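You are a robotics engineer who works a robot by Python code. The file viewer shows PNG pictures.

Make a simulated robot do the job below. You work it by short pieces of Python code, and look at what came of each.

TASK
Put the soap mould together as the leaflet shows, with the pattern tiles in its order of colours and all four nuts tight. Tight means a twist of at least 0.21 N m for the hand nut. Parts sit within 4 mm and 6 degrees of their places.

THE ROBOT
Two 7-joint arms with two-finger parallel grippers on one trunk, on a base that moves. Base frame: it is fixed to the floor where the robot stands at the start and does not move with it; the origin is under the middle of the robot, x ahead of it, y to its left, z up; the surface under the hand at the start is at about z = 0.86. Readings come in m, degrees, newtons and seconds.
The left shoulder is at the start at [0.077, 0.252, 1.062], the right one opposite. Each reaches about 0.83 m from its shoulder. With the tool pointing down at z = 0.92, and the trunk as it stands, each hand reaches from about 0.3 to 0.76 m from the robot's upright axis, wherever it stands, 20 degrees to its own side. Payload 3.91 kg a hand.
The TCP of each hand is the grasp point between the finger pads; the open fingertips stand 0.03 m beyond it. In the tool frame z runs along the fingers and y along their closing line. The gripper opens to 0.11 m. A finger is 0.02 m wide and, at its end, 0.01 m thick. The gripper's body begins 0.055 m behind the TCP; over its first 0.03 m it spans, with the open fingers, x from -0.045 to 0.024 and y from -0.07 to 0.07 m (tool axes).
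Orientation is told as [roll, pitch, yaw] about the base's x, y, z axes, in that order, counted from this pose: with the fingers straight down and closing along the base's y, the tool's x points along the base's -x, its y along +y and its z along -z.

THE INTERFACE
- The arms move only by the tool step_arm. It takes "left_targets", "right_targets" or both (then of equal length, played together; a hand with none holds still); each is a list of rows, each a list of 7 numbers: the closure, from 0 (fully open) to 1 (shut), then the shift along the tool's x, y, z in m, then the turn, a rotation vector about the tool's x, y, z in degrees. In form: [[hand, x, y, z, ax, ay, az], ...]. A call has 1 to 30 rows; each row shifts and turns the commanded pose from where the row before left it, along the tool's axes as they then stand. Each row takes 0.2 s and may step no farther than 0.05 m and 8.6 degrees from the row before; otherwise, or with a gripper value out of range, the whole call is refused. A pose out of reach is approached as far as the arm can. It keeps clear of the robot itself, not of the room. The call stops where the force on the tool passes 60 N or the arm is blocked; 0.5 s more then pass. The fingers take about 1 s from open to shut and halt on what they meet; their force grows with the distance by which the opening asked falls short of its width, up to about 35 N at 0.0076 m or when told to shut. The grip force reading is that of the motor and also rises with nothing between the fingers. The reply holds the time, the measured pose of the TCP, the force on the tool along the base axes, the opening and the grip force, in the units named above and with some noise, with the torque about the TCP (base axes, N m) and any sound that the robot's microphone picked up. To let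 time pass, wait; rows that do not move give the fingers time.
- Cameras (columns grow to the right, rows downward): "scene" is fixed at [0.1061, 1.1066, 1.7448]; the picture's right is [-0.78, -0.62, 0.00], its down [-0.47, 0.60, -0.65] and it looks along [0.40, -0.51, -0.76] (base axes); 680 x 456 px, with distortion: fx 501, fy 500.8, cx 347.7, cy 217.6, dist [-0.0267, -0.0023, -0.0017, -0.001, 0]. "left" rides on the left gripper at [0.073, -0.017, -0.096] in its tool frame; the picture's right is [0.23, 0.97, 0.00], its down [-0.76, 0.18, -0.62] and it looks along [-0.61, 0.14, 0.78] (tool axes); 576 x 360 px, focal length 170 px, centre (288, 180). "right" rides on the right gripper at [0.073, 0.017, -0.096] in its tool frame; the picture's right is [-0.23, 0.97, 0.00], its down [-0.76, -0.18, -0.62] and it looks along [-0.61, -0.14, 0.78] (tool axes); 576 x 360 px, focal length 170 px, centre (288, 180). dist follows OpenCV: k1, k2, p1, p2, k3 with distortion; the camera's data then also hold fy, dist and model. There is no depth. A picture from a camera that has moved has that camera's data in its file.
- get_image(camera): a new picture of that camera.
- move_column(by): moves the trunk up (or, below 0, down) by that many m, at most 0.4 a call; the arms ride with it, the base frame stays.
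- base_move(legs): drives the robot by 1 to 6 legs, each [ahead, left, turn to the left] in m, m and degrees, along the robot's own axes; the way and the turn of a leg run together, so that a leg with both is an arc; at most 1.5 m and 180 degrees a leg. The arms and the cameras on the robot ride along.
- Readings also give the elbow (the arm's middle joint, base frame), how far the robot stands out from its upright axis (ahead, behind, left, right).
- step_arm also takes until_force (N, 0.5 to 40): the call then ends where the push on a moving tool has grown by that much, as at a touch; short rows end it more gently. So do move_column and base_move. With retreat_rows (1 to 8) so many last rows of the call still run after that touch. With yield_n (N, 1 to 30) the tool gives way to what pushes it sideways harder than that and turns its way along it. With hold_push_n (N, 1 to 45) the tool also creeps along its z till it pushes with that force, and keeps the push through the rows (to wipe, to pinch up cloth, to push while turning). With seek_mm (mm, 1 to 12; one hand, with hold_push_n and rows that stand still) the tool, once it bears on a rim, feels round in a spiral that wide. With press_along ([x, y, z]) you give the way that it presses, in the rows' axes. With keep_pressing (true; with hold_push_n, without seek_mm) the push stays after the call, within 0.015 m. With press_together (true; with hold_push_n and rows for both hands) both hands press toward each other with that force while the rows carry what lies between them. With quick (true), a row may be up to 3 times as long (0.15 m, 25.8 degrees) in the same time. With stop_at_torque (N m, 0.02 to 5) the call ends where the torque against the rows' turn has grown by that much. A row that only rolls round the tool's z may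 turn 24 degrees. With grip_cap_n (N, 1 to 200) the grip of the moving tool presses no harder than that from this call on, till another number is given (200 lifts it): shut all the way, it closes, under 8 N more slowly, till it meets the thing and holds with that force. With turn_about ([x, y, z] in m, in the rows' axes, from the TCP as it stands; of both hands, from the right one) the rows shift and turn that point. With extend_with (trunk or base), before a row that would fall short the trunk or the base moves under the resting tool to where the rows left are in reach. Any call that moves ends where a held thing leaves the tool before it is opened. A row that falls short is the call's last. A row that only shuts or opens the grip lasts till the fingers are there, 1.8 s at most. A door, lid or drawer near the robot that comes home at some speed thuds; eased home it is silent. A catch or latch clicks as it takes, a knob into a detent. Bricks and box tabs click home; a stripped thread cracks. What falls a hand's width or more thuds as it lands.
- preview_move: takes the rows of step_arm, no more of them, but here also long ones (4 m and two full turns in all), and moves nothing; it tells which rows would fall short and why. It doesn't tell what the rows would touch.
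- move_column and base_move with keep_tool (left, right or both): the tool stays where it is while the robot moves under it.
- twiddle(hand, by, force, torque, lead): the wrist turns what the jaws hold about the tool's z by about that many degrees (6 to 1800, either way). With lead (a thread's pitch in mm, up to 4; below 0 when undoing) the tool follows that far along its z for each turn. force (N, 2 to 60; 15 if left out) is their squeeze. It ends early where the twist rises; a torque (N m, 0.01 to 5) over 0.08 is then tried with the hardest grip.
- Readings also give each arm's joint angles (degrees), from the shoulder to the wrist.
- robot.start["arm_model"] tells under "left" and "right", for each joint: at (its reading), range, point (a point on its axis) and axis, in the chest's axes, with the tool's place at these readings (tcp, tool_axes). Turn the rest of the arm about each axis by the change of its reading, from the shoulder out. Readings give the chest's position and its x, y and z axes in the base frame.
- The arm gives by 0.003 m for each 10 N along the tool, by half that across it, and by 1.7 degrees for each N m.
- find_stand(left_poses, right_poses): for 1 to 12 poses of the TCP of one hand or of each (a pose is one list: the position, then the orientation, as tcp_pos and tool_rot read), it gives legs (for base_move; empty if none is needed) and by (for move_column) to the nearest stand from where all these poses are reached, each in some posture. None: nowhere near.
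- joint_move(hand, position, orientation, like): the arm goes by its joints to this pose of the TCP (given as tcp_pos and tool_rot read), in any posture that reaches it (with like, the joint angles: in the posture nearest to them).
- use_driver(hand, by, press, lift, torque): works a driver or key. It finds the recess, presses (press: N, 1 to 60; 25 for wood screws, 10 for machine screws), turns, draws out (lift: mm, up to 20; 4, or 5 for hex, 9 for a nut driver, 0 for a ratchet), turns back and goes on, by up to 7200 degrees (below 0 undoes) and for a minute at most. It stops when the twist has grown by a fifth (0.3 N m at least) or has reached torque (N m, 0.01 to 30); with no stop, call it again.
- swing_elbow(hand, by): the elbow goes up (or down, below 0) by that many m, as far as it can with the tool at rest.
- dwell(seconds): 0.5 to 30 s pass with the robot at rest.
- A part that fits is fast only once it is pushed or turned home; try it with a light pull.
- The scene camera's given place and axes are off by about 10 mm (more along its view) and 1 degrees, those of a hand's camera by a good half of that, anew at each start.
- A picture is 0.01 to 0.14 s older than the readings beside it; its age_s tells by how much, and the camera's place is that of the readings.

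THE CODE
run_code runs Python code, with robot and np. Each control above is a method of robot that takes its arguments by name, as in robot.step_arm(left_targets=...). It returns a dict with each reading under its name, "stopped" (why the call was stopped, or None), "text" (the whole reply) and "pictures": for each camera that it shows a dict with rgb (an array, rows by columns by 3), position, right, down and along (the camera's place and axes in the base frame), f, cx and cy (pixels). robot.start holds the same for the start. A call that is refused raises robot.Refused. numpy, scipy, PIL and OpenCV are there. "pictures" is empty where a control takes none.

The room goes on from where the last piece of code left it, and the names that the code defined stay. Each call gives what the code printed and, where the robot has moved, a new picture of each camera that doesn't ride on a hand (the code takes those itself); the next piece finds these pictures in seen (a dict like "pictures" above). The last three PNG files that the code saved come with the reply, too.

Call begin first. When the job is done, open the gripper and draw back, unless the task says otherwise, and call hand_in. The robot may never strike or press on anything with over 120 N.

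Request:
begin()

```text
The code runs in /workdir/runs/start0.
clock: 0.0
left_tcp_pos: [0.3407, 0.4046, 1.2162]
left_tool_rot: [-0.1, 0.0, 0.0]
left_contact_force: [0.1, 0.1, -0.1]
left_moment: [0.02, -0.03, -0.02]
left_opening: 0.1097
left_grasp_force: 0.1
left_joint angles: [35.6, 124.4, 33.0, 99.7, 134.1, -113.3, 28.8]
left_elbow: [0.091, 0.5168, 1.2671]
right_tcp_pos: [0.4317, 0.0295, 1.1136]
right_tool_rot: [-0.1, 0.1, -0.1]
right_contact_force: [-0.7, 0.9, 0.4]
right_moment: [0.01, -0.01, -0.01]
right_opening: 0.1101
right_grasp_force: 0.0
right_joint angles: [138.2, 3.5, -66.3, 85.2, 105.3, -115.2, 88.6]
right_elbow: [0.3957, -0.2446, 1.169]
trunk travel left (down, up): [-0.325, 0.189]
robot x, y, heading: [0.0029, 0.0003, 0.0]
stands out: [0.486, 0.311, 0.597, 0.32]
chest position: [0.0601, 0.0006, 1.0727]
chest axes: [[0.8457, 0.0, -0.5337], [0.0, 1.0, 0.0], [0.5337, 0.0, 0.8457]]
at 0 s; pictures: scene
```

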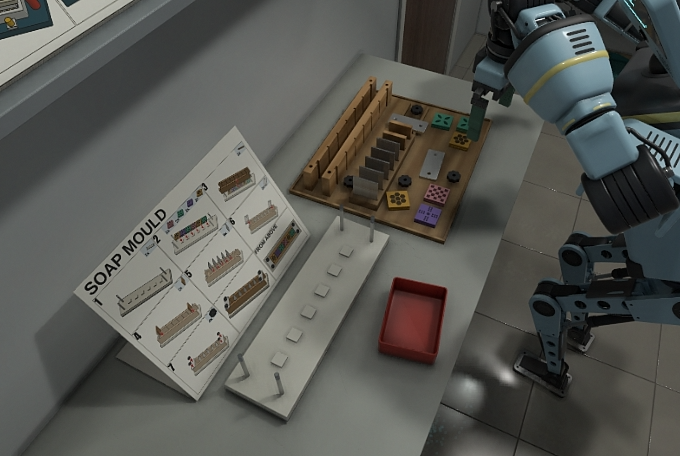

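```python
from PIL import Image
import cv2, os
print(robot.start.keys())
def save(p,name,scale=1):
    im=Image.fromarray(p['rgb'])
    if scale!=1: im=im.resize((int(im.width*scale),int(im.height*scale)),Image.LANCZOS)
    im.save(name)
for c in ['left','right']:
    r=robot.get_image(camera=c)
    p=r['pictures'][c]
    print({k:v for k,v in p.items() if k!='rgb'})
    save(p,c+'.png',2)
r=robot.get_image(camera='scene');p=r['pictures']['scene']
print({k:v for k,v in p.items() if k!='rgb'})
save(p,'scene.png',2.5)
print(r.keys())
print(robot.start['arm_model'])
print(os.getcwd())
```

```text
dict_keys(['stopped', 'text', 'clock', 'left_tcp_pos', 'left_tool_rot', 'left_contact_force', 'left_moment', 'left_opening', 'left_grasp_force', 'left_joint angles', 'left_elbow', 'right_tcp_pos', 'right_tool_rot', 'right_contact_force', 'right_moment', 'right_opening', 'right_grasp_force', 'right_joint angles', 'right_elbow', 'trunk travel left (down, up)', 'robot x, y, heading', 'stands out', 'chest position', 'chest axes', 'pictures', 'arm_model'])
{'position': array([0.2671, 0.388 , 1.3106]), 'right': array([-2.290e-01,  9.735e-01,  8.000e-04]), 'down': array([0.7613, 0.1785, 0.6233]), 'along': array([ 0.6066,  0.1434, -0.782 ]), 'f': 170.0, 'cx': 288.0, 'cy': 180.0, 'age_s': 0.046}
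{'position': array([0.358 , 0.0466, 1.2088]), 'right': array([ 0.2304,  0.9731, -0.0014]), 'down': array([ 0.7606, -0.1792,  0.624 ]), 'along': array([ 0.6069, -0.1449, -0.7814]), 'f': 170.0, 'cx': 288.0, 'cy': 180.0, 'age_s': 0.025}
{'position': array([0.1061, 1.1066, 1.7448]), 'right': array([-0.7849, -0.6196,  0.    ]), 'down': array([-0.4726,  0.5987, -0.6466]), 'along': array([ 0.4007, -0.5075, -0.7628]), 'f': 501.0, 'cx': 347.7, 'cy': 217.6, 'fy': 500.8, 'dist': array([-0.0267, -0.0023, -0.0017, -0.001 ,  0.    ]), 'model': 'radial', 'age_s': 0.084}
dict_keys(['stopped', 'text', 'taken', 'pictures'])
{'left': {'at': [35.61, 124.39, 32.96, 99.69, 134.1, -113.28, 28.79], 'range': [[-66.0, 170.0], [-23.0, 147.0], [-147.0, 147.0], [2.0, 144.0], [-164.0, 164.0], [-115.0, 115.0], [-172.0, 172.0]], 'point': [[0.02, 0.182, 0.0], [0.02, 0.252, 0.0], [-0.0128, 0.3344, 0.0458], [-0.0768, 0.5174, 0.1784], [-0.0382, 0.4969, 0.2714], [0.06, 0.4046, 0.431], [0.0893, 0.4046, 0.3845]], 'axis': [[0.0, -1.0, 0.0], [0.813, 0.0, 0.5823], [0.3289, -0.8253, -0.4591], [0.8455, 0.4739, -0.2461], [-0.47, 0.4418, -0.7642], [-0.4065, -0.8768, -0.2569], [-0.534, -0.0001, 0.8455]], 'slides': [False, False, False, False, False, False, False], 'tcp': [0.1614, 0.4046, 0.2704], 'tool_axes': [[-0.8455, -0.0008, -0.534], [-0.0007, 1.0, -0.0003], [0.534, 0.0001, -0.8455]]}, 'right': {'at': [138.17, 3.5, -66.27, 85.18, 105.29, -115.16, 88.57], 'range': [[-66.0, 170.0], [-23.0, 147.0], [-147.0, 147.0], [2.0, 144.0], [-164.0, 164.0], [-115.0, 115.0], [-172.0, 172.0]], 'point': [[0.02, -0.182, 0.0], [0.02, -0.252, 0.0], [0.0865, -0.2581, 0.0743], [0.2337, -0.2449, 0.2568], [0.234, -0.16, 0.3148], [0.191, 0.0291, 0.3924], [0.2204, 0.029, 0.3459]], 'axis': [[0.0, -1.0, 0.0], [0.7451, 0.0, -0.667], [0.6657,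 -0.061, 0.7437], [-0.6984, -0.4018, 0.5923], [-0.2058, 0.9054, 0.3715], [0.8453, -0.0268, 0.5335], [0.5337, -0.0014, -0.8457]], 'slides': [False, False, False, False, False, False, False], 'tcp': [0.2924, 0.0289, 0.2317], 'tool_axes': [[-0.8457, 0.0018, -0.5337], [0.0023, 1.0, -0.0002], [0.5337, -0.0014, -0.8457]]}}
/workdir/runs/start0
at 0 s; pictures: left.png, right.png, scene.png
```

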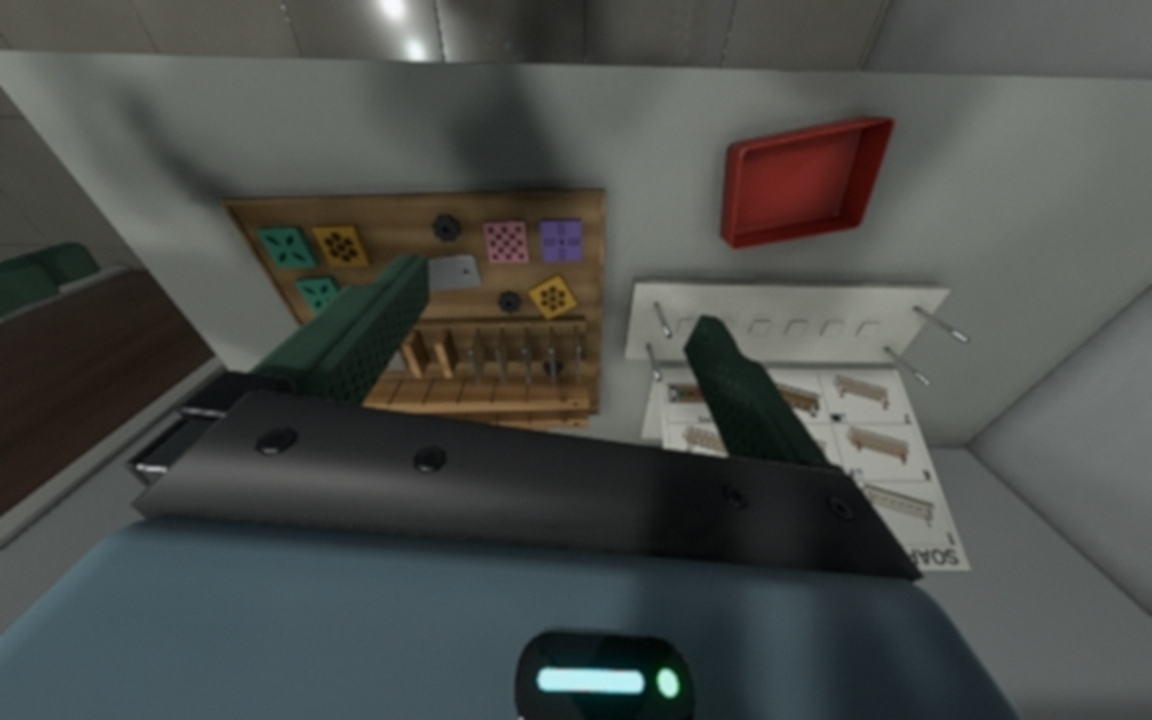

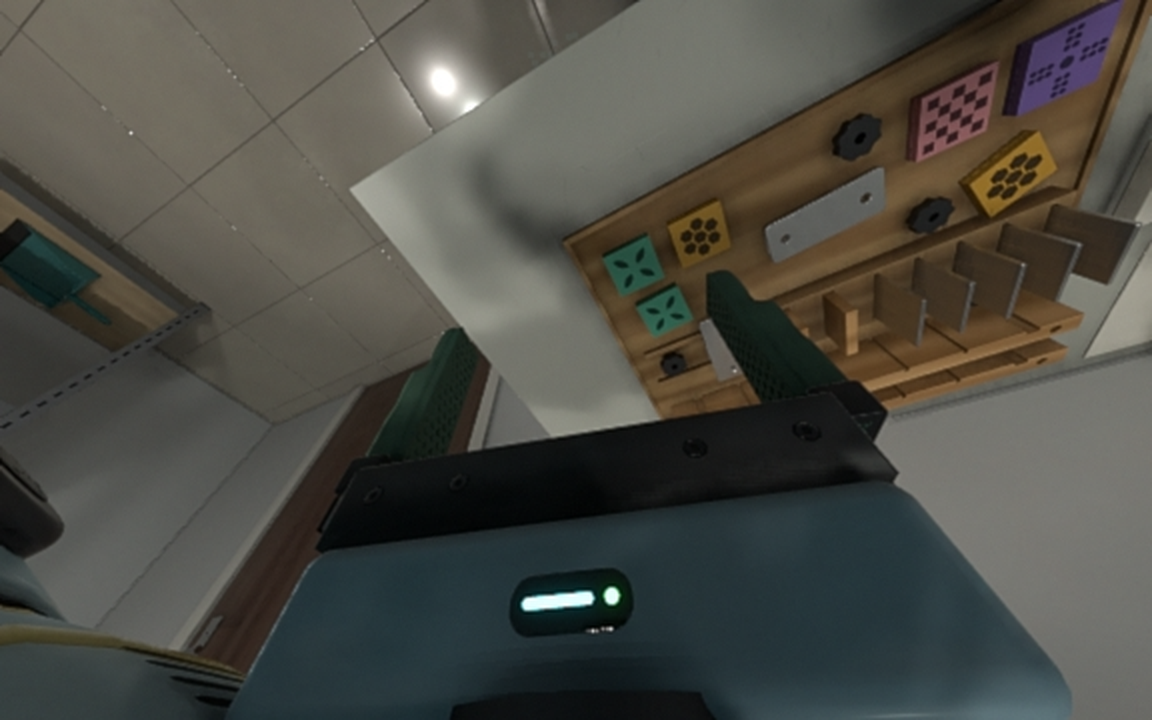

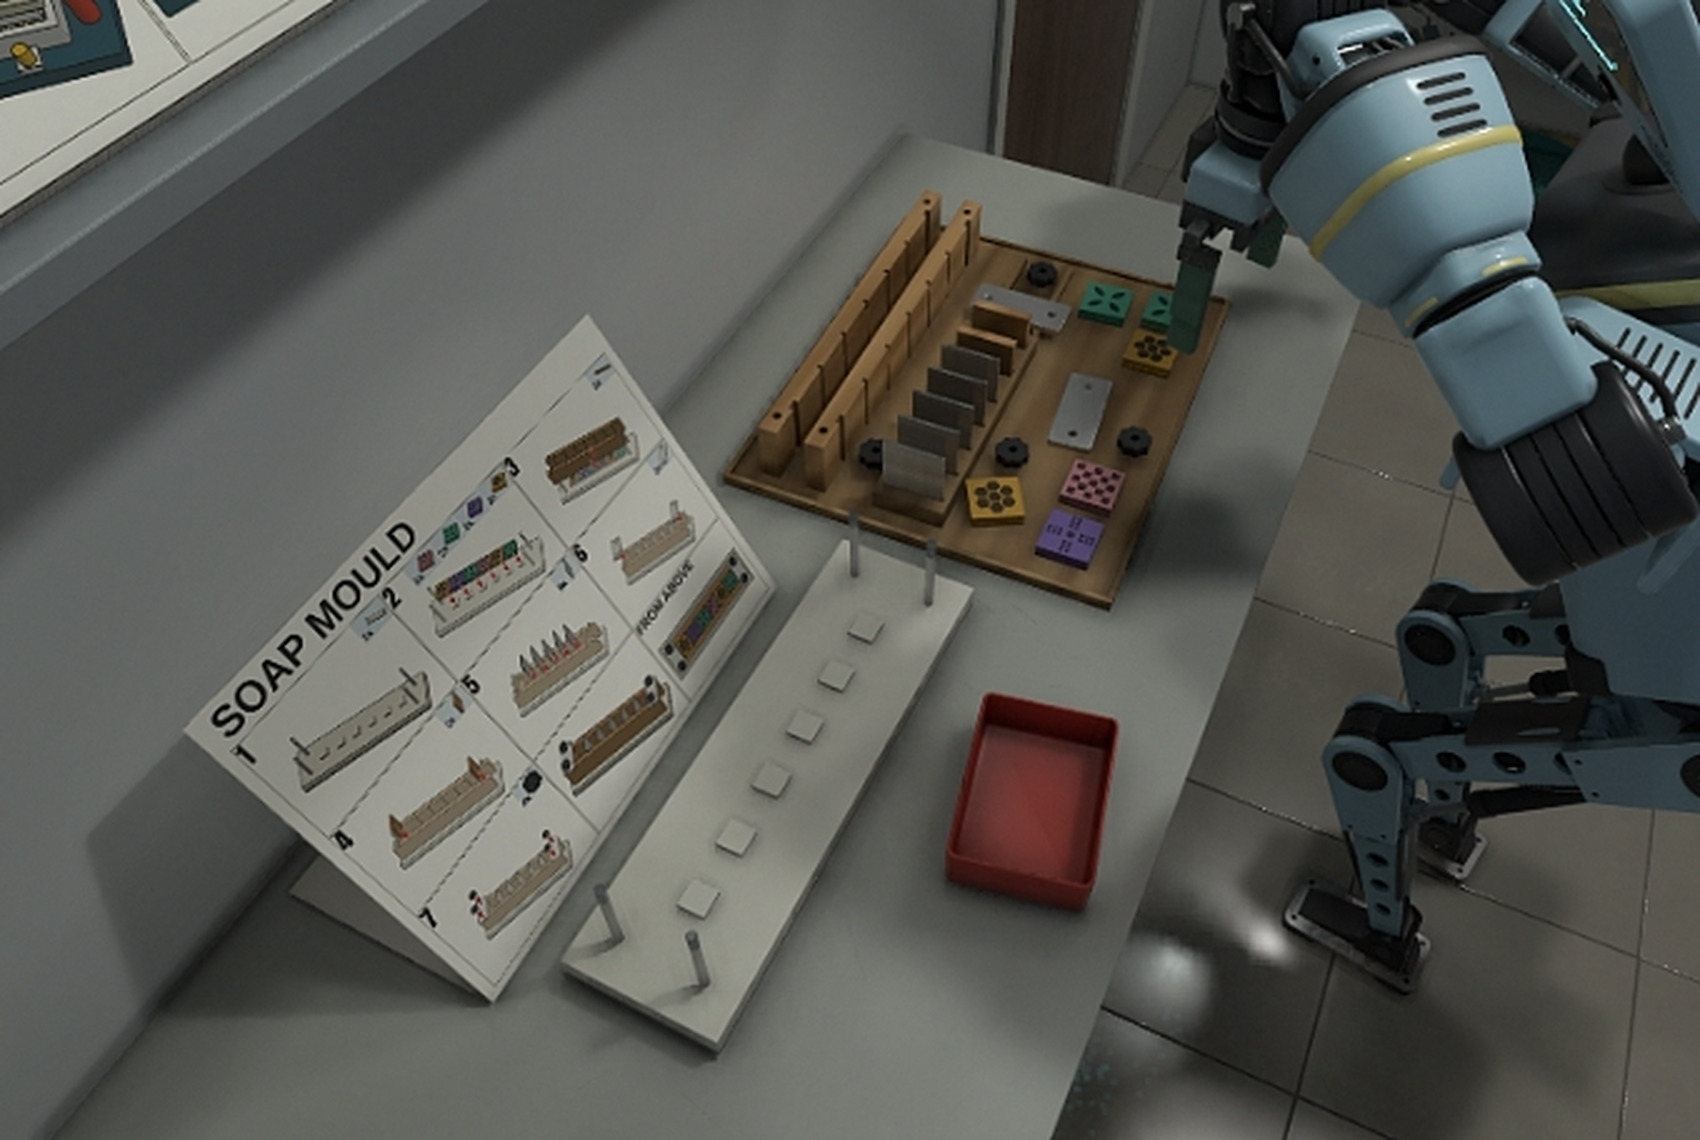

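```python
from scipy.spatial.transform import Rotation as Rot
import time, json
np.set_printoptions(precision=4,suppress=True,linewidth=160)
R0=np.diag([-1.,1,-1])
def rpy2R(rpy): return Rot.from_euler('xyz',rpy,degrees=True).as_matrix()@R0
def R2rpy(R): return Rot.from_matrix(R@R0.T).as_euler('xyz',degrees=True)
def ray(p,u,v):
    x=(u-p['cx'])/p['f']; y=(v-p['cy'])/p.get('fy',p['f'])
    if 'dist' in p:
        K=np.array([[p['f'],0,p['cx']],[0,p['fy'],p['cy']],[0,0,1]])
        x,y=cv2.undistortPoints(np.array([[[u,v]]],float),K,np.array(p['dist']))[0,0]
    d=np.array(p['along'])+x*np.array(p['right'])+y*np.array(p['down'])
    return d/np.linalg.norm(d)
def bp(p,u,v,z):
    d=ray(p,u,v); o=np.array(p['position']); return o+d*(z-o[2])/d[2]
def proj(p,X):
    X=np.atleast_2d(X)-np.array(p['position'])
    c=np.stack([X@p['right'],X@p['down'],X@p['along']],1)
    if 'dist' in p:
        K=np.array([[p['f'],0,p['cx']],[0,p['fy'],p['cy']],[0,0,1]])
        return cv2.projectPoints(c,np.zeros(3),np.zeros(3),K,np.array(p['dist']))[0][:,0]
    return np.stack([p['cx']+p['f']*c[:,0]/c[:,2],p['cy']+p['f']*c[:,1]/c[:,2]],1)
def tri(obs):
    A=np.zeros((3,3));b=np.zeros(3)
    for p,u,v in obs:
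        d=ray(p,u,v);M=np.eye(3)-np.outer(d,d);A+=M;b+=M@np.array(p['position'])
    X=np.linalg.solve(A,b)
    return X,[np.round(proj(p,X)[0]-[u,v],1) for p,u,v in obs]
def img(c): return robot.get_image(camera=c)['pictures'][c]
S0=img('scene');L0=img('left');Rr0=img('right')
for n,(u,v) in dict(bFL=(563,968),bNL=(718,1048),bNR=(972,590),bFR=(845,540),tNL=(1110,605),tFL=(725,480),tNR=(1228,300),leafBL=(493,1002),leafBR=(775,590),tabNR=(1360,300),tabFR=(905,130),red=(1030,810)).items():
    print(n,bp(S0,u/2.5,v/2.5,0.87))
print('leaf TL',tri([(S0,185/2.5,730/2.5),(L0,969/2,568/2)]))
print('base NL',tri([(S0,718/2.5,1042/2.5),(L0,948/2,289/2)]))
print('base NR',tri([(S0,972/2.5,590/2.5),(L0,636/2,283/2)]))
print('purple',tri([(S0,1070/2.5,533/2.5),(L0,562/2,241/2),(Rr0,1067/2,61/2)]))
```

```text
bFL [0.4909 0.972  0.87  ]
bNL [0.3659 0.9447 0.87  ]
bNR [0.4608 0.5101 0.87  ]
bFR [0.5861 0.5346 0.87  ]
tNL [0.3555 0.4486 0.87  ]
tFL [0.7237 0.5471 0.87  ]
tNR [0.4736 0.0036 0.87  ]
leafBL [0.5112 1.0197 0.87  ]
leafBR [0.5981 0.6185 0.87  ]
tabNR [ 0.3588 -0.0878  0.87  ]
tabFR [ 0.9585 -0.0469  0.87  ]
red [0.2993 0.6601 0.87  ]
leaf TL (array([0.6577, 1.0516, 1.1192]), [array([0.6, 1.2]), array([-0.2,  0.6])])
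base NL (array([0.3631, 0.9434, 0.8793]), [array([1.2, 1. ]), array([-0.5,  0.9])])
base NR (array([0.4543, 0.5168, 0.8787]), [array([0.9, 0.9]), array([-0.3,  1. ])])
purple (array([0.4243, 0.4044, 0.8735]), [array([0.4, 1.1]), array([-0.9,  1.6]), array([ 1.5, -1.8])])
at 0 s; pictures: none, as the robot has not moved
```

```python
e=[bp(L0,u/2,v/2,0.86) for u,v in [(0,51),(450,62),(1151,79)]]+[bp(S0,u/2.5,v/2.5,0.86) for u,v in [(1360,300),(1055,1140)]]+[bp(Rr0,u/2,v/2,0.86) for u,v in [(350,188),(640,0)]]
e=np.array(e);print(e)
k=np.polyfit(e[:,1],e[:,0],1);print(k,np.degrees(np.arctan(-k[0])))
r=robot.base_move(legs=[[0,0,12],[0,0.38,0]])
print(r['text'])
```

```text
[[ 0.3681 -0.1688  0.86  ]
 [ 0.2753  0.2612  0.86  ]
 [ 0.1246  0.9591  0.86  ]
 [ 0.3617 -0.1015  0.86  ]
 [ 0.1521  0.849   0.86  ]
 [ 0.3799 -0.1765  0.86  ]
 [ 0.3205  0.1017  0.86  ]]
[-0.2206  0.3375] 12.440981476741278
clock: 4.8
left_tcp_pos: [0.1651, 0.8379, 1.2155]
left_tool_rot: [-0.1, 0.0, 12.6]
left_contact_force: [-0.1, 0.3, -1.3]
left_moment: [0.03, -0.01, 0.02]
left_opening: 0.1097
left_grasp_force: 0.0
left_joint angles: [35.6, 124.4, 33.0, 99.7, 134.1, -113.3, 28.8]
left_elbow: [-0.1016, 0.8959, 1.2623]
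right_tcp_pos: [0.3354, 0.492, 1.1126]
right_tool_rot: [-0.2, 0.0, 12.3]
right_contact_force: [0.1, -0.2, 0.1]
right_moment: [0.01, -0.01, 0.01]
right_opening: 0.1101
right_grasp_force: 0.0
right_joint angles: [138.2, 3.5, -66.3, 85.2, 105.3, -115.2, 88.6]
right_elbow: [0.3565, 0.217, 1.1658]
trunk travel left (down, up): [-0.325, 0.189]
robot x, y, heading: [-0.0777, 0.3684, 12.6]
stands out: [0.486, 0.311, 0.596, 0.32]
chest position: [-0.0201, 0.3832, 1.073]
chest axes: [[0.8258, 0.1824, -0.5336], [-0.2154, 0.9765, 0.0004], [0.5212, 0.1146, 0.8457]]
at 5 s; pictures: scene
```

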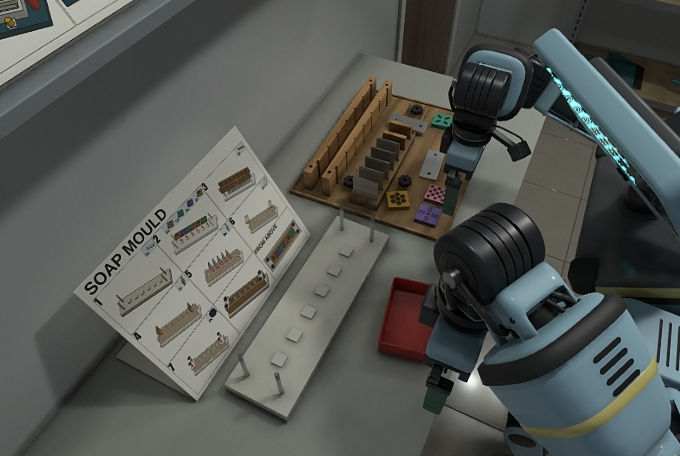

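```python
TH=12.4
RT=Rot.from_euler('z',TH,degrees=True).as_matrix()   # table->base
def toT(p): return RT.T@np.array(p)
def camT(p):
    q=dict(p)
    for k in ['position','right','down','along']: q[k]=RT.T@np.array(p[k])
    return q
ST={'last':r}
CL={'left':0.0,'right':0.0}
def upd(r):
    if 'left_tcp_pos' in r: ST['last']=r
    return r
def pose(h,r=None):
    r=r or ST['last']
    return toT(r[h+'_tcp_pos']), RT.T@rpy2R(r[h+'_tool_rot'])
def force(h,r=None):
    r=r or ST['last']; return toT(r[h+'_contact_force'])
def mom(h,r=None):
    r=r or ST['last']; return toT(r[h+'_moment'])
def status(h,r=None):
    r=r or ST['last'];p,R=pose(h,r)
    print(h,'p',p,'rpy',np.round(R2rpy(R),1),'F',np.round(force(h,r),1),'M',np.round(mom(h,r),2),'open',r[h+'_opening'],'gf',r[h+'_grasp_force'],'| stop:',r['stopped'],'t',r['clock'])
def mkrows(p0,Ra,p1,Rb,cl,step=0.04,astep=7.5,n=None):
    dp=np.array(p1)-p0; rv=Rot.from_matrix(Ra.T@Rb).as_rotvec()
    if n is None: n=max(1,int(np.ceil(np.linalg.norm(dp)/step)),int(np.ceil(np.degrees(np.linalg.norm(rv))/astep)))
    rows=[];R=Ra.copy()
    for i in range(n):
        rows.append([float(cl)]+[float(x) for x in R.T@(dp/n)]+[float(x) for x in np.degrees(rv/n)])
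        R=R@Rot.from_rotvec(rv/n).as_matrix()
    return rows
def step(h,rows,**kw):
    out=None
    for i in range(0,len(rows),30):
        out=upd(robot.step_arm(**{h+'_targets':rows[i:i+30]},**kw))
        if out['stopped']: break
    return out
def asR(o):
    o=np.array(o,float); return rpy2R(o) if o.ndim==1 else o
def prev(h,p,o=None):
    p0,Ra=pose(h);Rb=Ra if o is None else asR(o)
    rows=mkrows(p0,Ra,p,Rb,CL[h])
    return robot.preview_move(**{h+'_targets':rows[:30]})
def goto(h,p,o=None,step_=0.04,astep=7.5,quiet=False,**kw):
    p0,Ra=pose(h);Rb=Ra if o is None else asR(o)
    rows=mkrows(p0,Ra,p,Rb,CL[h],step_,astep)
    r=step(h,rows,**kw)
    if not quiet or r['stopped']: status(h)
    return r
def shot(h,name=None,scale=2):
    p=camT(img(h))
    if h!='scene':
        p['tcp'],p['R']=pose(h);p['hand']=h
    if name: save(p,name+'.png',scale)
    return p
status('left');status('right')
print(prev('left',[0.68,0.70,1.12],[0,-40,0])['text'])
```

```text
left p [0.3412 0.7829 1.2155] rpy [-0.1  0.   0.2] F [-0.   0.3 -1.3] M [ 0.03 -0.02  0.02] open 0.1097 gf 0.0 | stop: None t 4.8
right p [0.4332 0.4085 1.1126] rpy [-0.2  0.  -0.1] F [ 0.1 -0.2  0.1] M [ 0.01 -0.01  0.01] open 0.1101 gf 0.0 | stop: None t 4.8
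every row is in reach
at 5 s; pictures: scene
```

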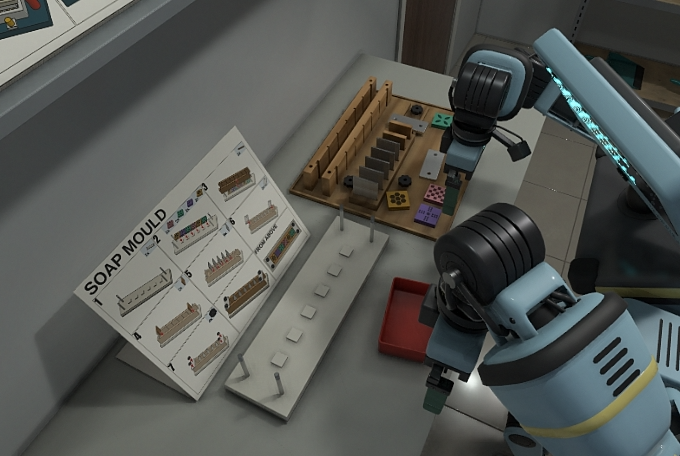

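```python
goto('left',[0.66,0.70,1.13],[0,-45,0])
L1=shot('left')
Image.fromarray(L1['rgb']).rotate(180).resize((1728,1080),Image.LANCZOS).save('a.png')
print(ST['last']['text'])
```

```text
left p [0.6582 0.6999 1.1303] rpy [  0.1 -44.7  -0.1] F [ 0.9  0.5 -0.1] M [-0.01 -0.01 -0.02] open 0.1097 gf 0.1 | stop: None t 7.0
clock: 7.0
left_tcp_pos: [0.4926, 0.8249, 1.1303]
left_tool_rot: [0.1, -44.7, 12.3]
left_contact_force: [0.8, 0.7, -0.1]
left_moment: [-0.01, -0.01, -0.02]
left_opening: 0.1097
left_grasp_force: 0.1
left_joint angles: [-4.1, 137.6, 44.6, 90.1, 98.2, -50.8, 42.0]
left_elbow: [0.0635, 0.875, 1.2562]
right_tcp_pos: [0.3359, 0.4919, 1.1138]
right_tool_rot: [-0.2, 0.0, 12.3]
right_contact_force: [0.3, -0.3, 0.1]
right_moment: [0.02, 0.02, 0.02]
right_opening: 0.1101
right_grasp_force: 0.1
right_joint angles: [138.1, 3.5, -66.3, 85.2, 105.3, -115.1, 88.6]
right_elbow: [0.3581, 0.2173, 1.1669]
left joints allow a turn about the tool's z of: [210.0, -130.0]
trunk travel left (down, up): [-0.325, 0.189]
robot x, y, heading: [-0.0777, 0.3687, 12.6]
stands out: [0.686, 0.311, 0.542, 0.32]
chest position: [-0.0202, 0.3837, 1.0734]
chest axes: [[0.826, 0.1824, -0.5333], [-0.2155, 0.9765, 0.0002], [0.5208, 0.1148, 0.8459]]
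at 7 s; pictures: scene, a.png
```

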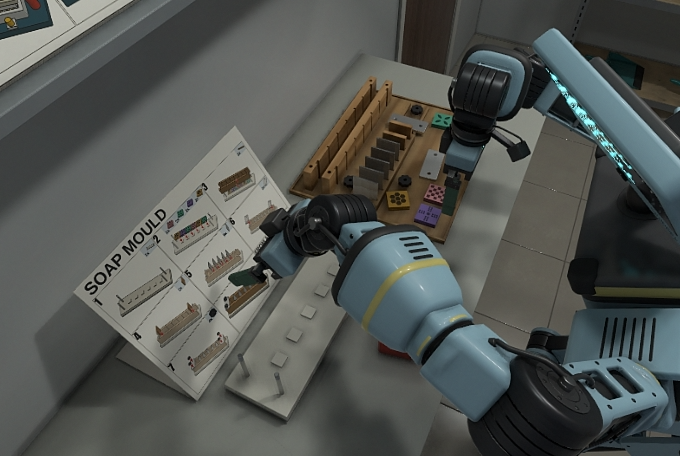

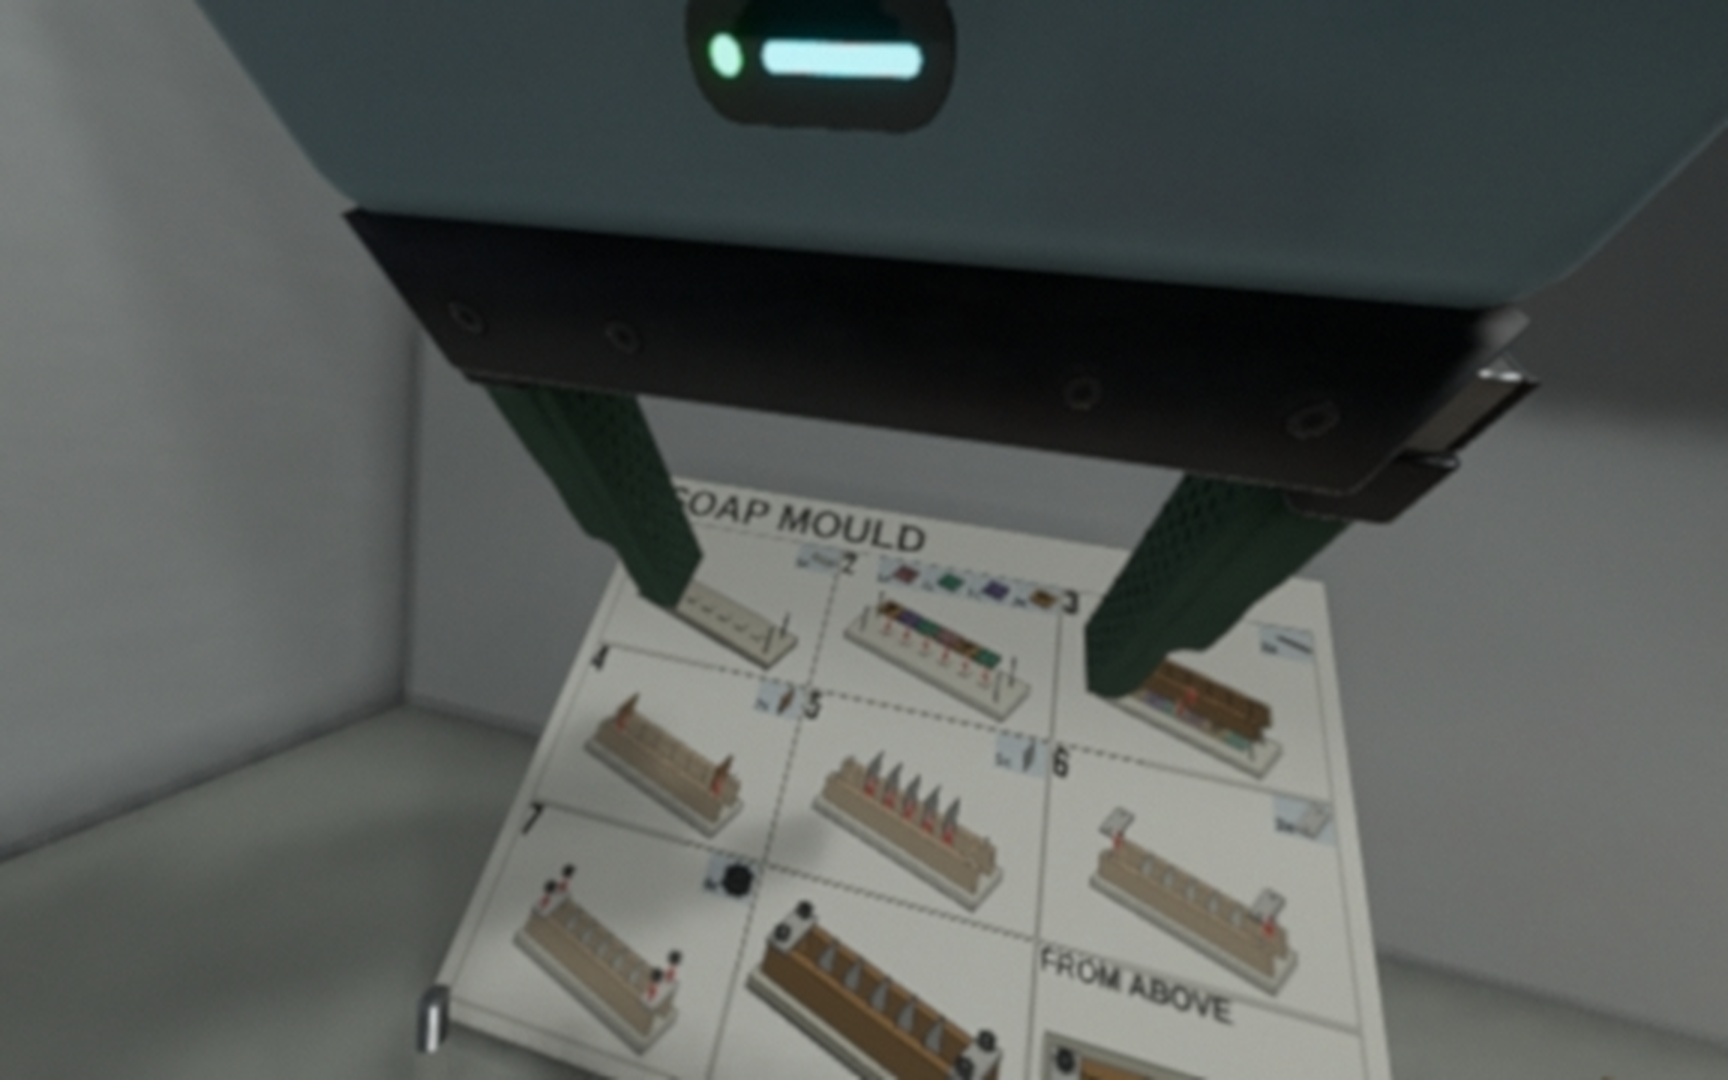

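```python
S0T=camT(S0);L0T=camT(L0);R0T=camT(Rr0)
def un(u,v,s=3): return (576-u/s-0.5,360-v/s-0.5)  # from 180-rotated, scaled picture
def sc(u,v,s): return (u/s-0.5,v/s-0.5)
TR=tri([(S0T,*sc(587,315,2.5)),(L1,*un(1323,582))]);print('TR',TR)
TL=tri([(S0T,*sc(185,730,2.5)),(L0T,*sc(969,568,2))]);print('TL',TL)
BL=tri([(S0T,*sc(493,1000,2.5)),(L1,*un(425,1012))]);print('BL',BL)
print(bp(S0T,*sc(493,1000,2.5),0.862),bp(S0T,*sc(775,590,2.5),0.862))
goto('left',[0.70,0.70,1.075],[0,-35,0])
L2=shot('left')
Image.fromarray(L2['rgb']).rotate(180).resize((1728,1080),Image.LANCZOS).save('a.png')
```

```text
TR (array([0.8674, 0.4678, 1.1249]), [array([ 1.5, -1. ]), array([ 2.7, -0.1])])
TL (array([0.8692, 0.8858, 1.1183]), [array([0.9, 1.7]), array([-0.2,  0.9])])
BL (array([0.7236, 0.883 , 0.8603]), [array([0.4, 0.4]), array([-0.7,  0.8])])
[0.7239 0.883  0.862 ] [0.7221 0.4696 0.862 ]
left p [0.698  0.699  1.0749] rpy [  0.2 -35.2  -0.2] F [0.  0.5 0.3] M [0.02 0.02 0.  ] open 0.1097 gf 0.1 | stop: None t 7.8
at 8 s; pictures: scene, a.png
```

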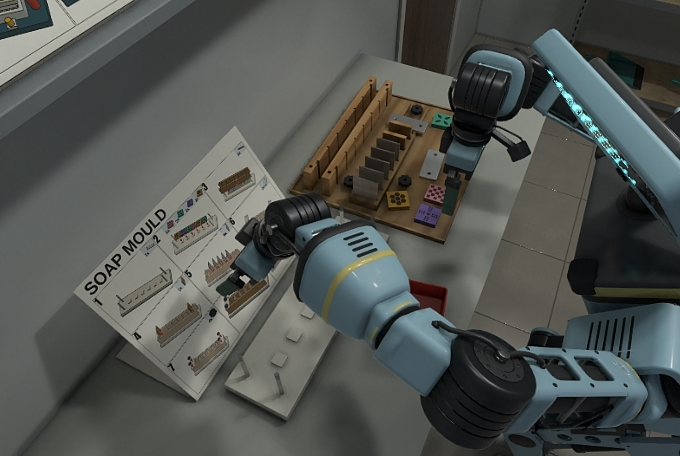

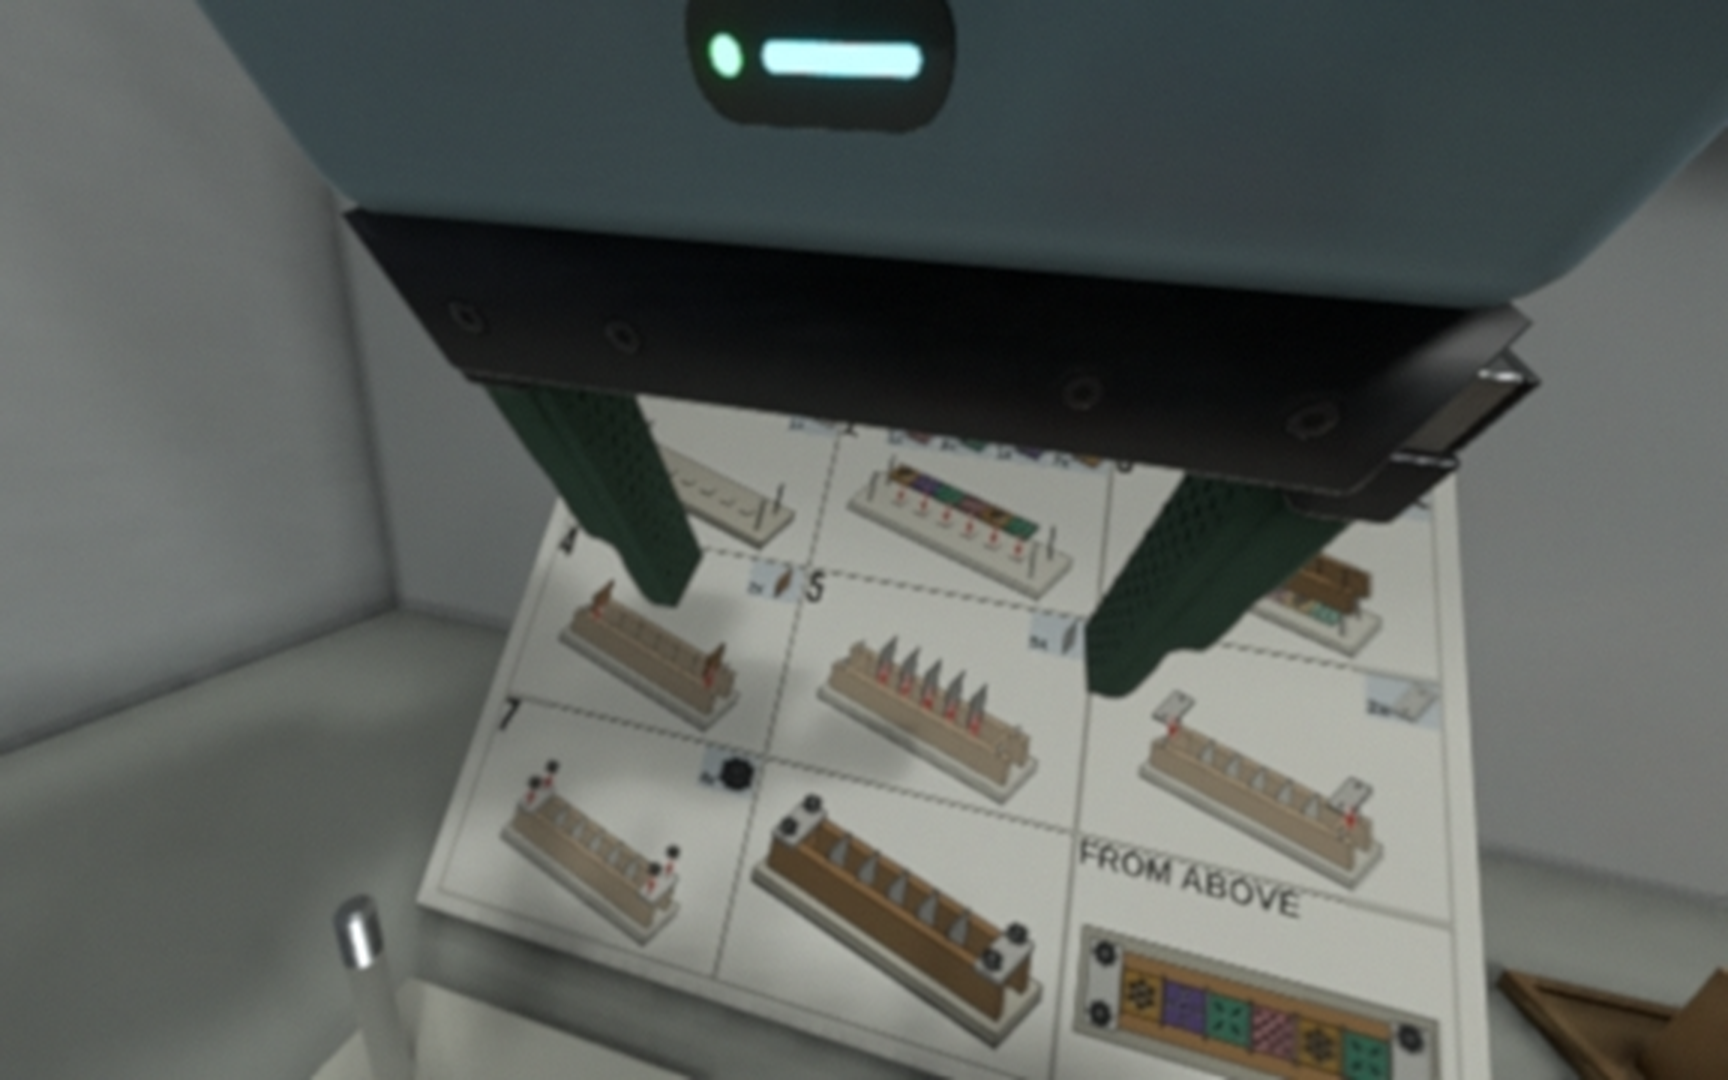

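```python
goto('left',[0.45,0.85,1.15],[0,-20,0])
r=upd(robot.base_move(legs=[[0.0,0.22,0]]));print(r['robot x, y, heading'],toT([*r['robot x, y, heading'][:2],0]))
status('left');status('right')
print(prev('right',[0.68,0.56,1.04],[0,-45,0])['text'])
```

```text
left p [0.4533 0.8516 1.1483] rpy [ -0.3 -20.5   0.2] F [-0.6 -0.4 -0.1] M [ 0.01 -0.    0.  ] open 0.1097 gf 0.0 | stop: None t 9.8
[-0.1239, 0.5571, 12.4] [-0.0014  0.5707  0.    ]
left p [0.4548 1.0408 1.1505] rpy [ -0.2 -20.2  -0.3] F [-0.7  1.  -0.7] M [-0.05  0.01  0.01] open 0.1097 gf 0.2 | stop: stopped in leg 1: the robot was blocked (base on something outside, left, 0.04 m up); the commanded pose is now the measured one t 17.7
right p [0.433  0.5996 1.1135] rpy [-0.1  0.  -0.4] F [ 0.7 -0.1  0.6] M [0.01 0.02 0.01] open 0.1101 gf 0.0 | stop: stopped in leg 1: the robot was blocked (base on something outside, left, 0.04 m up); the commanded pose is now the measured one t 17.7
every row is in reach
at 18 s; pictures: scene
```

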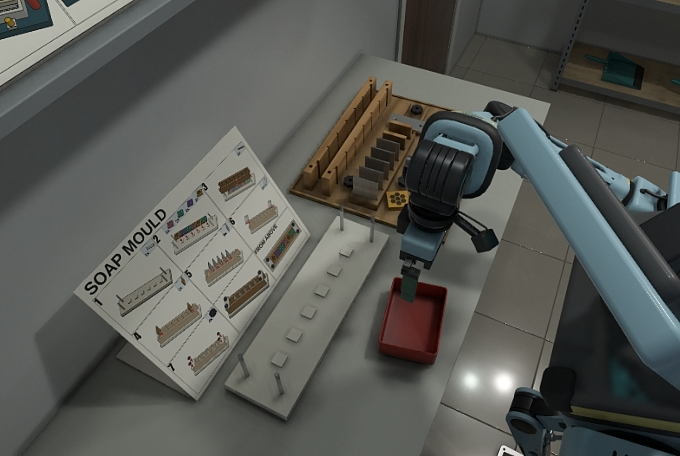

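```python
print(ST['last']['text'])
print(prev('left',[0.30,1.04,1.15],[0,35,0])['text'])
print(prev('left',[0.36,1.04,1.15],[0,0,-120])['text'])
L3=shot('left')
Image.fromarray(L3['rgb']).rotate(180).resize((1152,720),Image.LANCZOS).save('a.png')
```

```text
clock: 17.7
left_tcp_pos: [0.2207, 1.1142, 1.1505]
left_tool_rot: [-0.2, -20.2, 12.1]
left_contact_force: [-0.9, 0.8, -0.7]
left_moment: [-0.05, 0.0, 0.01]
left_opening: 0.1097
left_grasp_force: 0.2
left_joint angles: [17.0, 108.9, 47.4, 98.3, 107.0, -97.7, 22.1]
left_elbow: [-0.1119, 1.1338, 1.1806]
right_tcp_pos: [0.2941, 0.6786, 1.1135]
right_tool_rot: [-0.1, 0.0, 12.0]
right_contact_force: [0.7, 0.1, 0.6]
right_moment: [0.01, 0.02, 0.01]
right_opening: 0.1101
right_grasp_force: 0.0
right_joint angles: [138.2, 3.5, -66.2, 85.1, 105.3, -115.2, 88.6]
right_elbow: [0.3145, 0.4022, 1.1644]
trunk travel left (down, up): [-0.324, 0.19]
robot x, y, heading: [-0.1239, 0.5571, 12.4]
stands out: [0.486, 0.312, 0.631, 0.32]
chest position: [-0.0618, 0.571, 1.0732]
chest axes: [[0.8264, 0.1785, -0.5341], [-0.2112, 0.9774, -0.0001], [0.522, 0.1129, 0.8454]]
stops so far: 1
stopped in leg 1: the robot was blocked (base on something outside, left, 0.04 m up); the commanded pose is now the measured one
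every row is in reach
every row is in reach
at 18 s; pictures: scene, a.png
```

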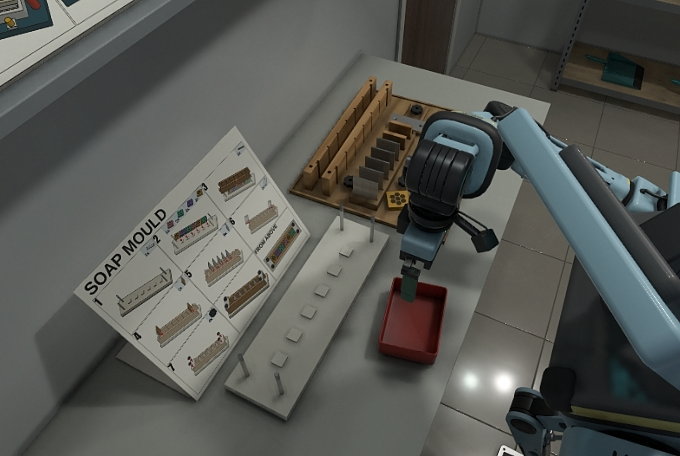

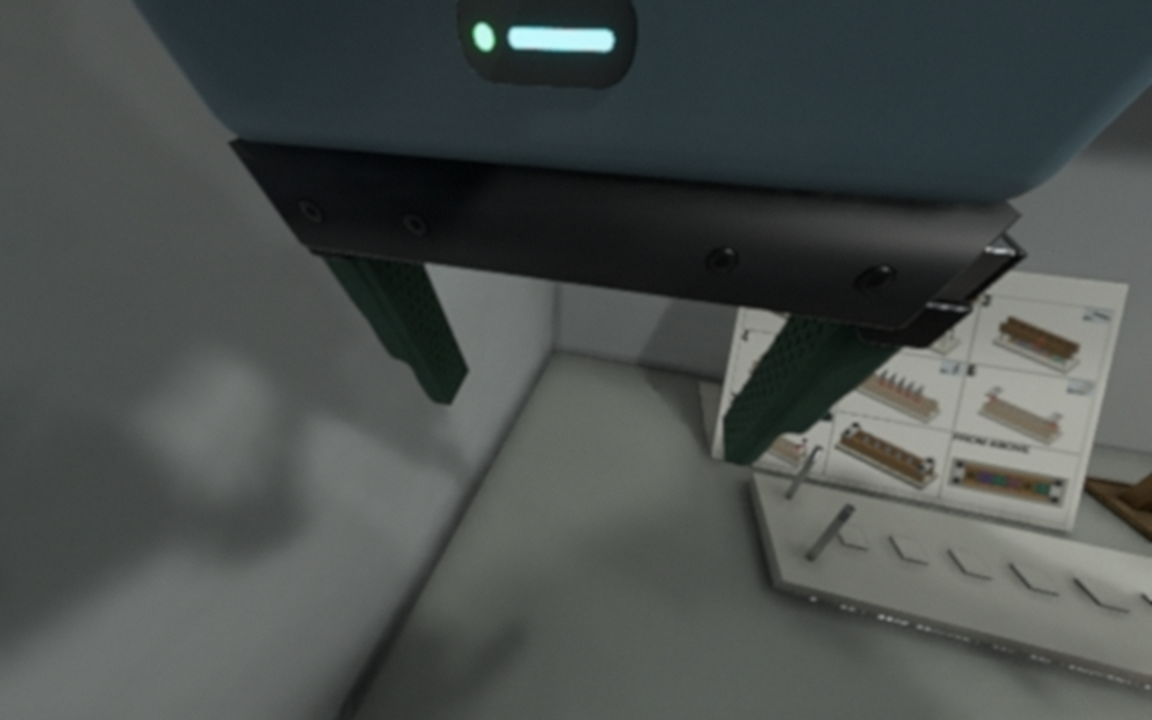

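```python
for u,v in [(350,700),(450,530),(555,350),(690,380)]: print(bp(L3,*un(u,v,2),0.86))
print('elbow',toT(ST['last']['left_elbow']))
r=upd(robot.base_move(legs=[[0.0,-0.10,0]]));print(r['robot x, y, heading'],toT([*r['robot x, y, heading'][:2],0]),r['stopped'])
goto('left',[0.30,0.88,1.15],[0,35,0])
L4=shot('left')
Image.fromarray(L4['rgb']).rotate(180).resize((1152,720),Image.LANCZOS).save('a.png')
print('elbow',toT(ST['last']['left_elbow']),ST['last']['stands out'])
```

```text
[0.4047 1.175  0.86  ]
[0.5396 1.1717 0.86  ]
[0.9419 1.1638 0.86  ]
[0.9215 0.8938 0.86  ]
elbow [0.1342 1.1314 1.1806]
[-0.1009, 0.4581, 12.2] [-0.0002  0.4691  0.    ] None
left p [0.3002 0.8841 1.1511] rpy [-0.4 35.1 -0.3] F [-0.4 -0.2  0. ] M [ 0.03 -0.03  0.03] open 0.1097 gf 0.0 | stop: None t 21.1
elbow [0.1032 0.9177 1.3306] [0.486, 0.312, 0.519, 0.32]
at 21 s; pictures: scene, a.png
```

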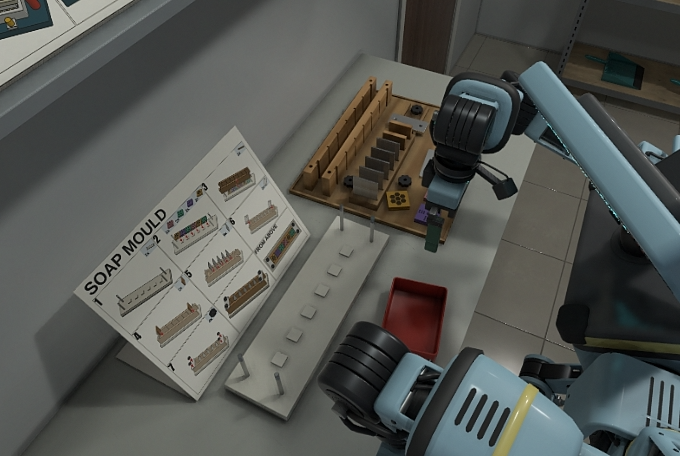

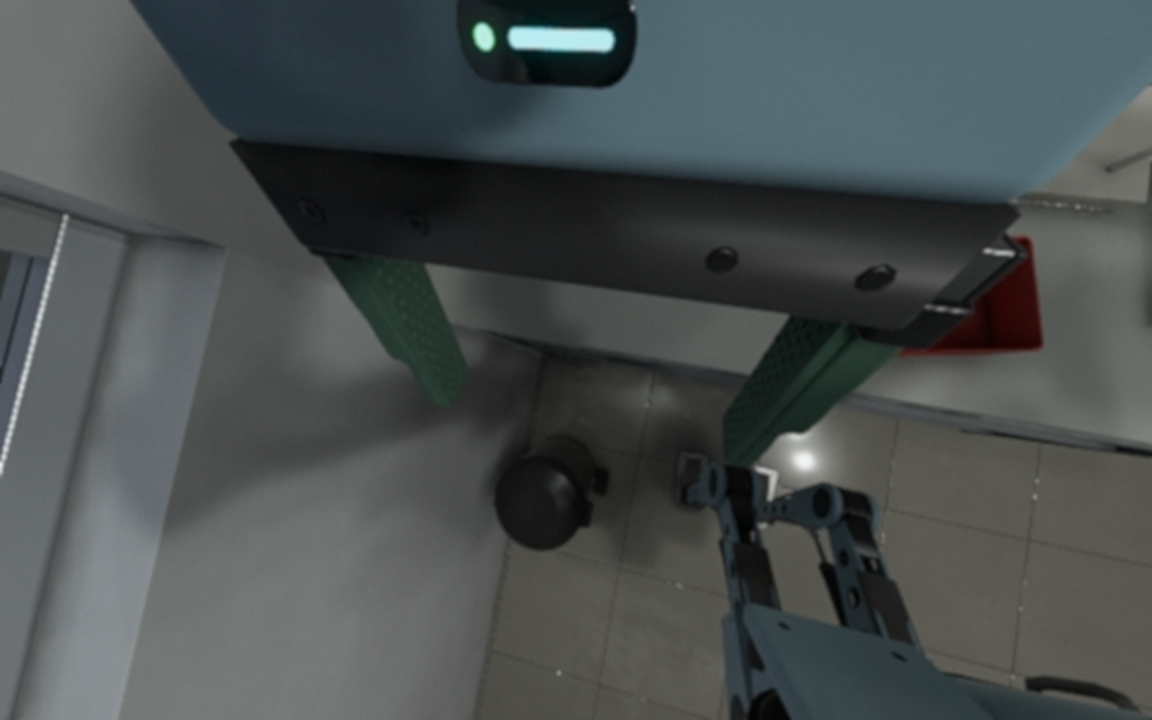

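```python
CAMOFF={'left':np.array([0.073,-0.017,-0.096]),'right':np.array([0.073,0.017,-0.096])}
LO=np.array([0.8685,0.884,1.122]);Lx=np.array([0,-1.,0]);Ly=np.array([0.723-0.8685,0,0.862-1.122]);LH=np.linalg.norm(Ly);Ly/=LH;Ln=np.cross(Ly,Lx);print(Ln,LH)
def rectify(p,O,ex,ey,xr,yr,res=0.0004,interp=cv2.INTER_CUBIC):
    xs=np.arange(xr[0],xr[1],res);ys=np.arange(yr[0],yr[1],res)
    X=np.array(O)+xs[None,:,None]*np.array(ex)+ys[:,None,None]*np.array(ey)
    uv=proj(p,X.reshape(-1,3)).reshape(len(ys),len(xs),2).astype(np.float32)
    return cv2.remap(p['rgb'],uv[...,0],uv[...,1],interp)
def lookleaf(h,a,b,d=0.165,pitch=-50):
    R=rpy2R([0,pitch,0]);P=LO+a*Lx+b*Ly
    view=R@np.array([-0.17,0,1.]);view/=np.linalg.norm(view)
    C=P-view*d/(-view@Ln)
    T=C-R@CAMOFF[h]
    tip=T+R[:,2]*0.03
    print('tcp',T,'tip clearance',(tip-LO)@Ln,'cam',C)
    return T,R
T,R=lookleaf('right',0.34,0.25,0.17,-35)
print(prev('right',T,R)['text'])
T,R=lookleaf('right',0.34,0.15,0.17,-45)
print(prev('right',T,R)['text'])
T,R=lookleaf('right',0.21,0.07,0.17,-45)
print(prev('right',T,R)['text'])
```

```text
[-0.8726  0.      0.4883] 0.2979433671018707
tcp [0.7369 0.527  0.993 ] tip clearance 0.02479407517764754 cam [0.6221 0.544  1.0297]
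right hand would fall short: row 9 (row 9: the arm would meet the robot's body; short by 0.024 m and 3.0 degrees; no clear posture reaches the last pose from here; it does with the base 0.1 m ahead and 0.0 to the left; it does with the tool turned by [11.0, -9.0, 6.0] degrees about the base axes; with extend_with the robot looks for a place from which the rows are in reach)
tcp [0.7753 0.527  1.0738] tip clearance 0.02890419642287752 cam [0.6558 0.544  1.09  ]
right hand would fall short: row 8, 9 (row 8: the arm would meet the robot's body; short by 0.039 m and 5.0 degrees; no clear posture reaches the last pose from here; it does with the base 0.1 m ahead and 0.0 to the left; it does with the tool turned by [19.0, -18.0, 15.0] degrees about the base axes; with extend_with the robot looks for a place from which the rows are in reach)
tcp [0.8144 0.657  1.1436] tip clearance 0.02890419642287744 cam [0.6949 0.674  1.1598]
right hand would fall short: row 4, 5, 6, 7, 8, 9, 10, 11 (row 4: the arm would meet the robot's body; short by 0.004 m and 0.0 degrees; no clear posture reaches the last pose from here; it does with the base 0.141 m ahead and 0.141 to the left; with extend_with the robot looks for a place from which the rows are in reach)
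at 21 s; pictures: scene
```

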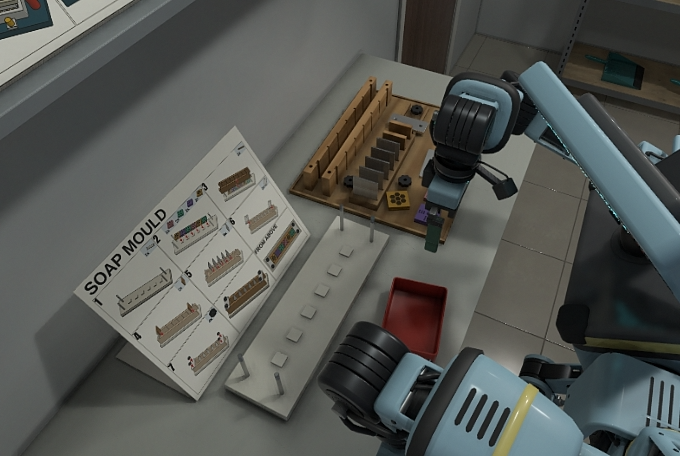

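```python
V={}
for i,(p,o) in enumerate([([0.52,0.28,1.05],[0,10,0]),([0.52,0.05,1.05],[0,10,0]),([0.68,0.05,1.05],[0,0,0]),([0.68,0.28,1.05],[0,0,0])]):
    t=prev('right',p,o)['text']
    if 'every row' not in t: print(t);continue
    goto('right',p,o)
    robot.dwell(seconds=0.5)
    V[f't{i}']=shot('right')
def rot180(p,name,s=2,crop=None):
    im=Image.fromarray(p['rgb']).rotate(180)
    if crop: im=im.crop(crop)
    im.resize((int(im.width*s),int(im.height*s)),Image.LANCZOS).save(name)
def montage(ps,name,s=2.5,y0=130):
    ims=[np.array(Image.fromarray(p['rgb']).rotate(180))[y0:] for p in ps]
    im=Image.fromarray(np.vstack(ims));im.resize((int(im.width*s),int(im.height*s)),Image.LANCZOS).save(name)
montage([V['t0'],V['t1']],'a.png');montage([V['t2'],V['t3']],'b.png')
```

```text
right p [0.5188 0.2801 1.0478] rpy [ 0.4 10.2  0.1] F [ 0.1  0.6 -0.4] M [0.02 0.02 0.02] open 0.1101 gf 0.1 | stop: None t 22.9
right p [0.5207 0.0478 1.0529] rpy [-0.1 10.  -0.1] F [0.2 0.1 0.1] M [-0.02  0.02 -0.04] open 0.1101 gf 0.1 | stop: None t 25.1
right hand would fall short: row 4 (row 4: the arm is stretched; short by 0.009 m and 0.0 degrees; no clear posture reaches the last pose from here; it does with the base 0.1 m ahead and 0.0 to the left; it does with the tool turned by [6.0, -29.0, 0.0] degrees about the base axes; with extend_with the robot looks for a place from which the rows are in reach)
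right p [0.6806 0.2808 1.0504] rpy [-0.2 -0.1  0.1] F [ 1.   0.8 -0.3] M [ 0.   -0.03 -0.02] open 0.1101 gf 0.0 | stop: None t 27.7
Traceback (most recent call last):
  File "code11", line 16, in <module>
    montage([V['t0'],V['t1']],'a.png');montage([V['t2'],V['t3']],'b.png')
                                                ~^^^^^^
KeyError: 't2'
at 28 s; pictures: scene, a.png
```

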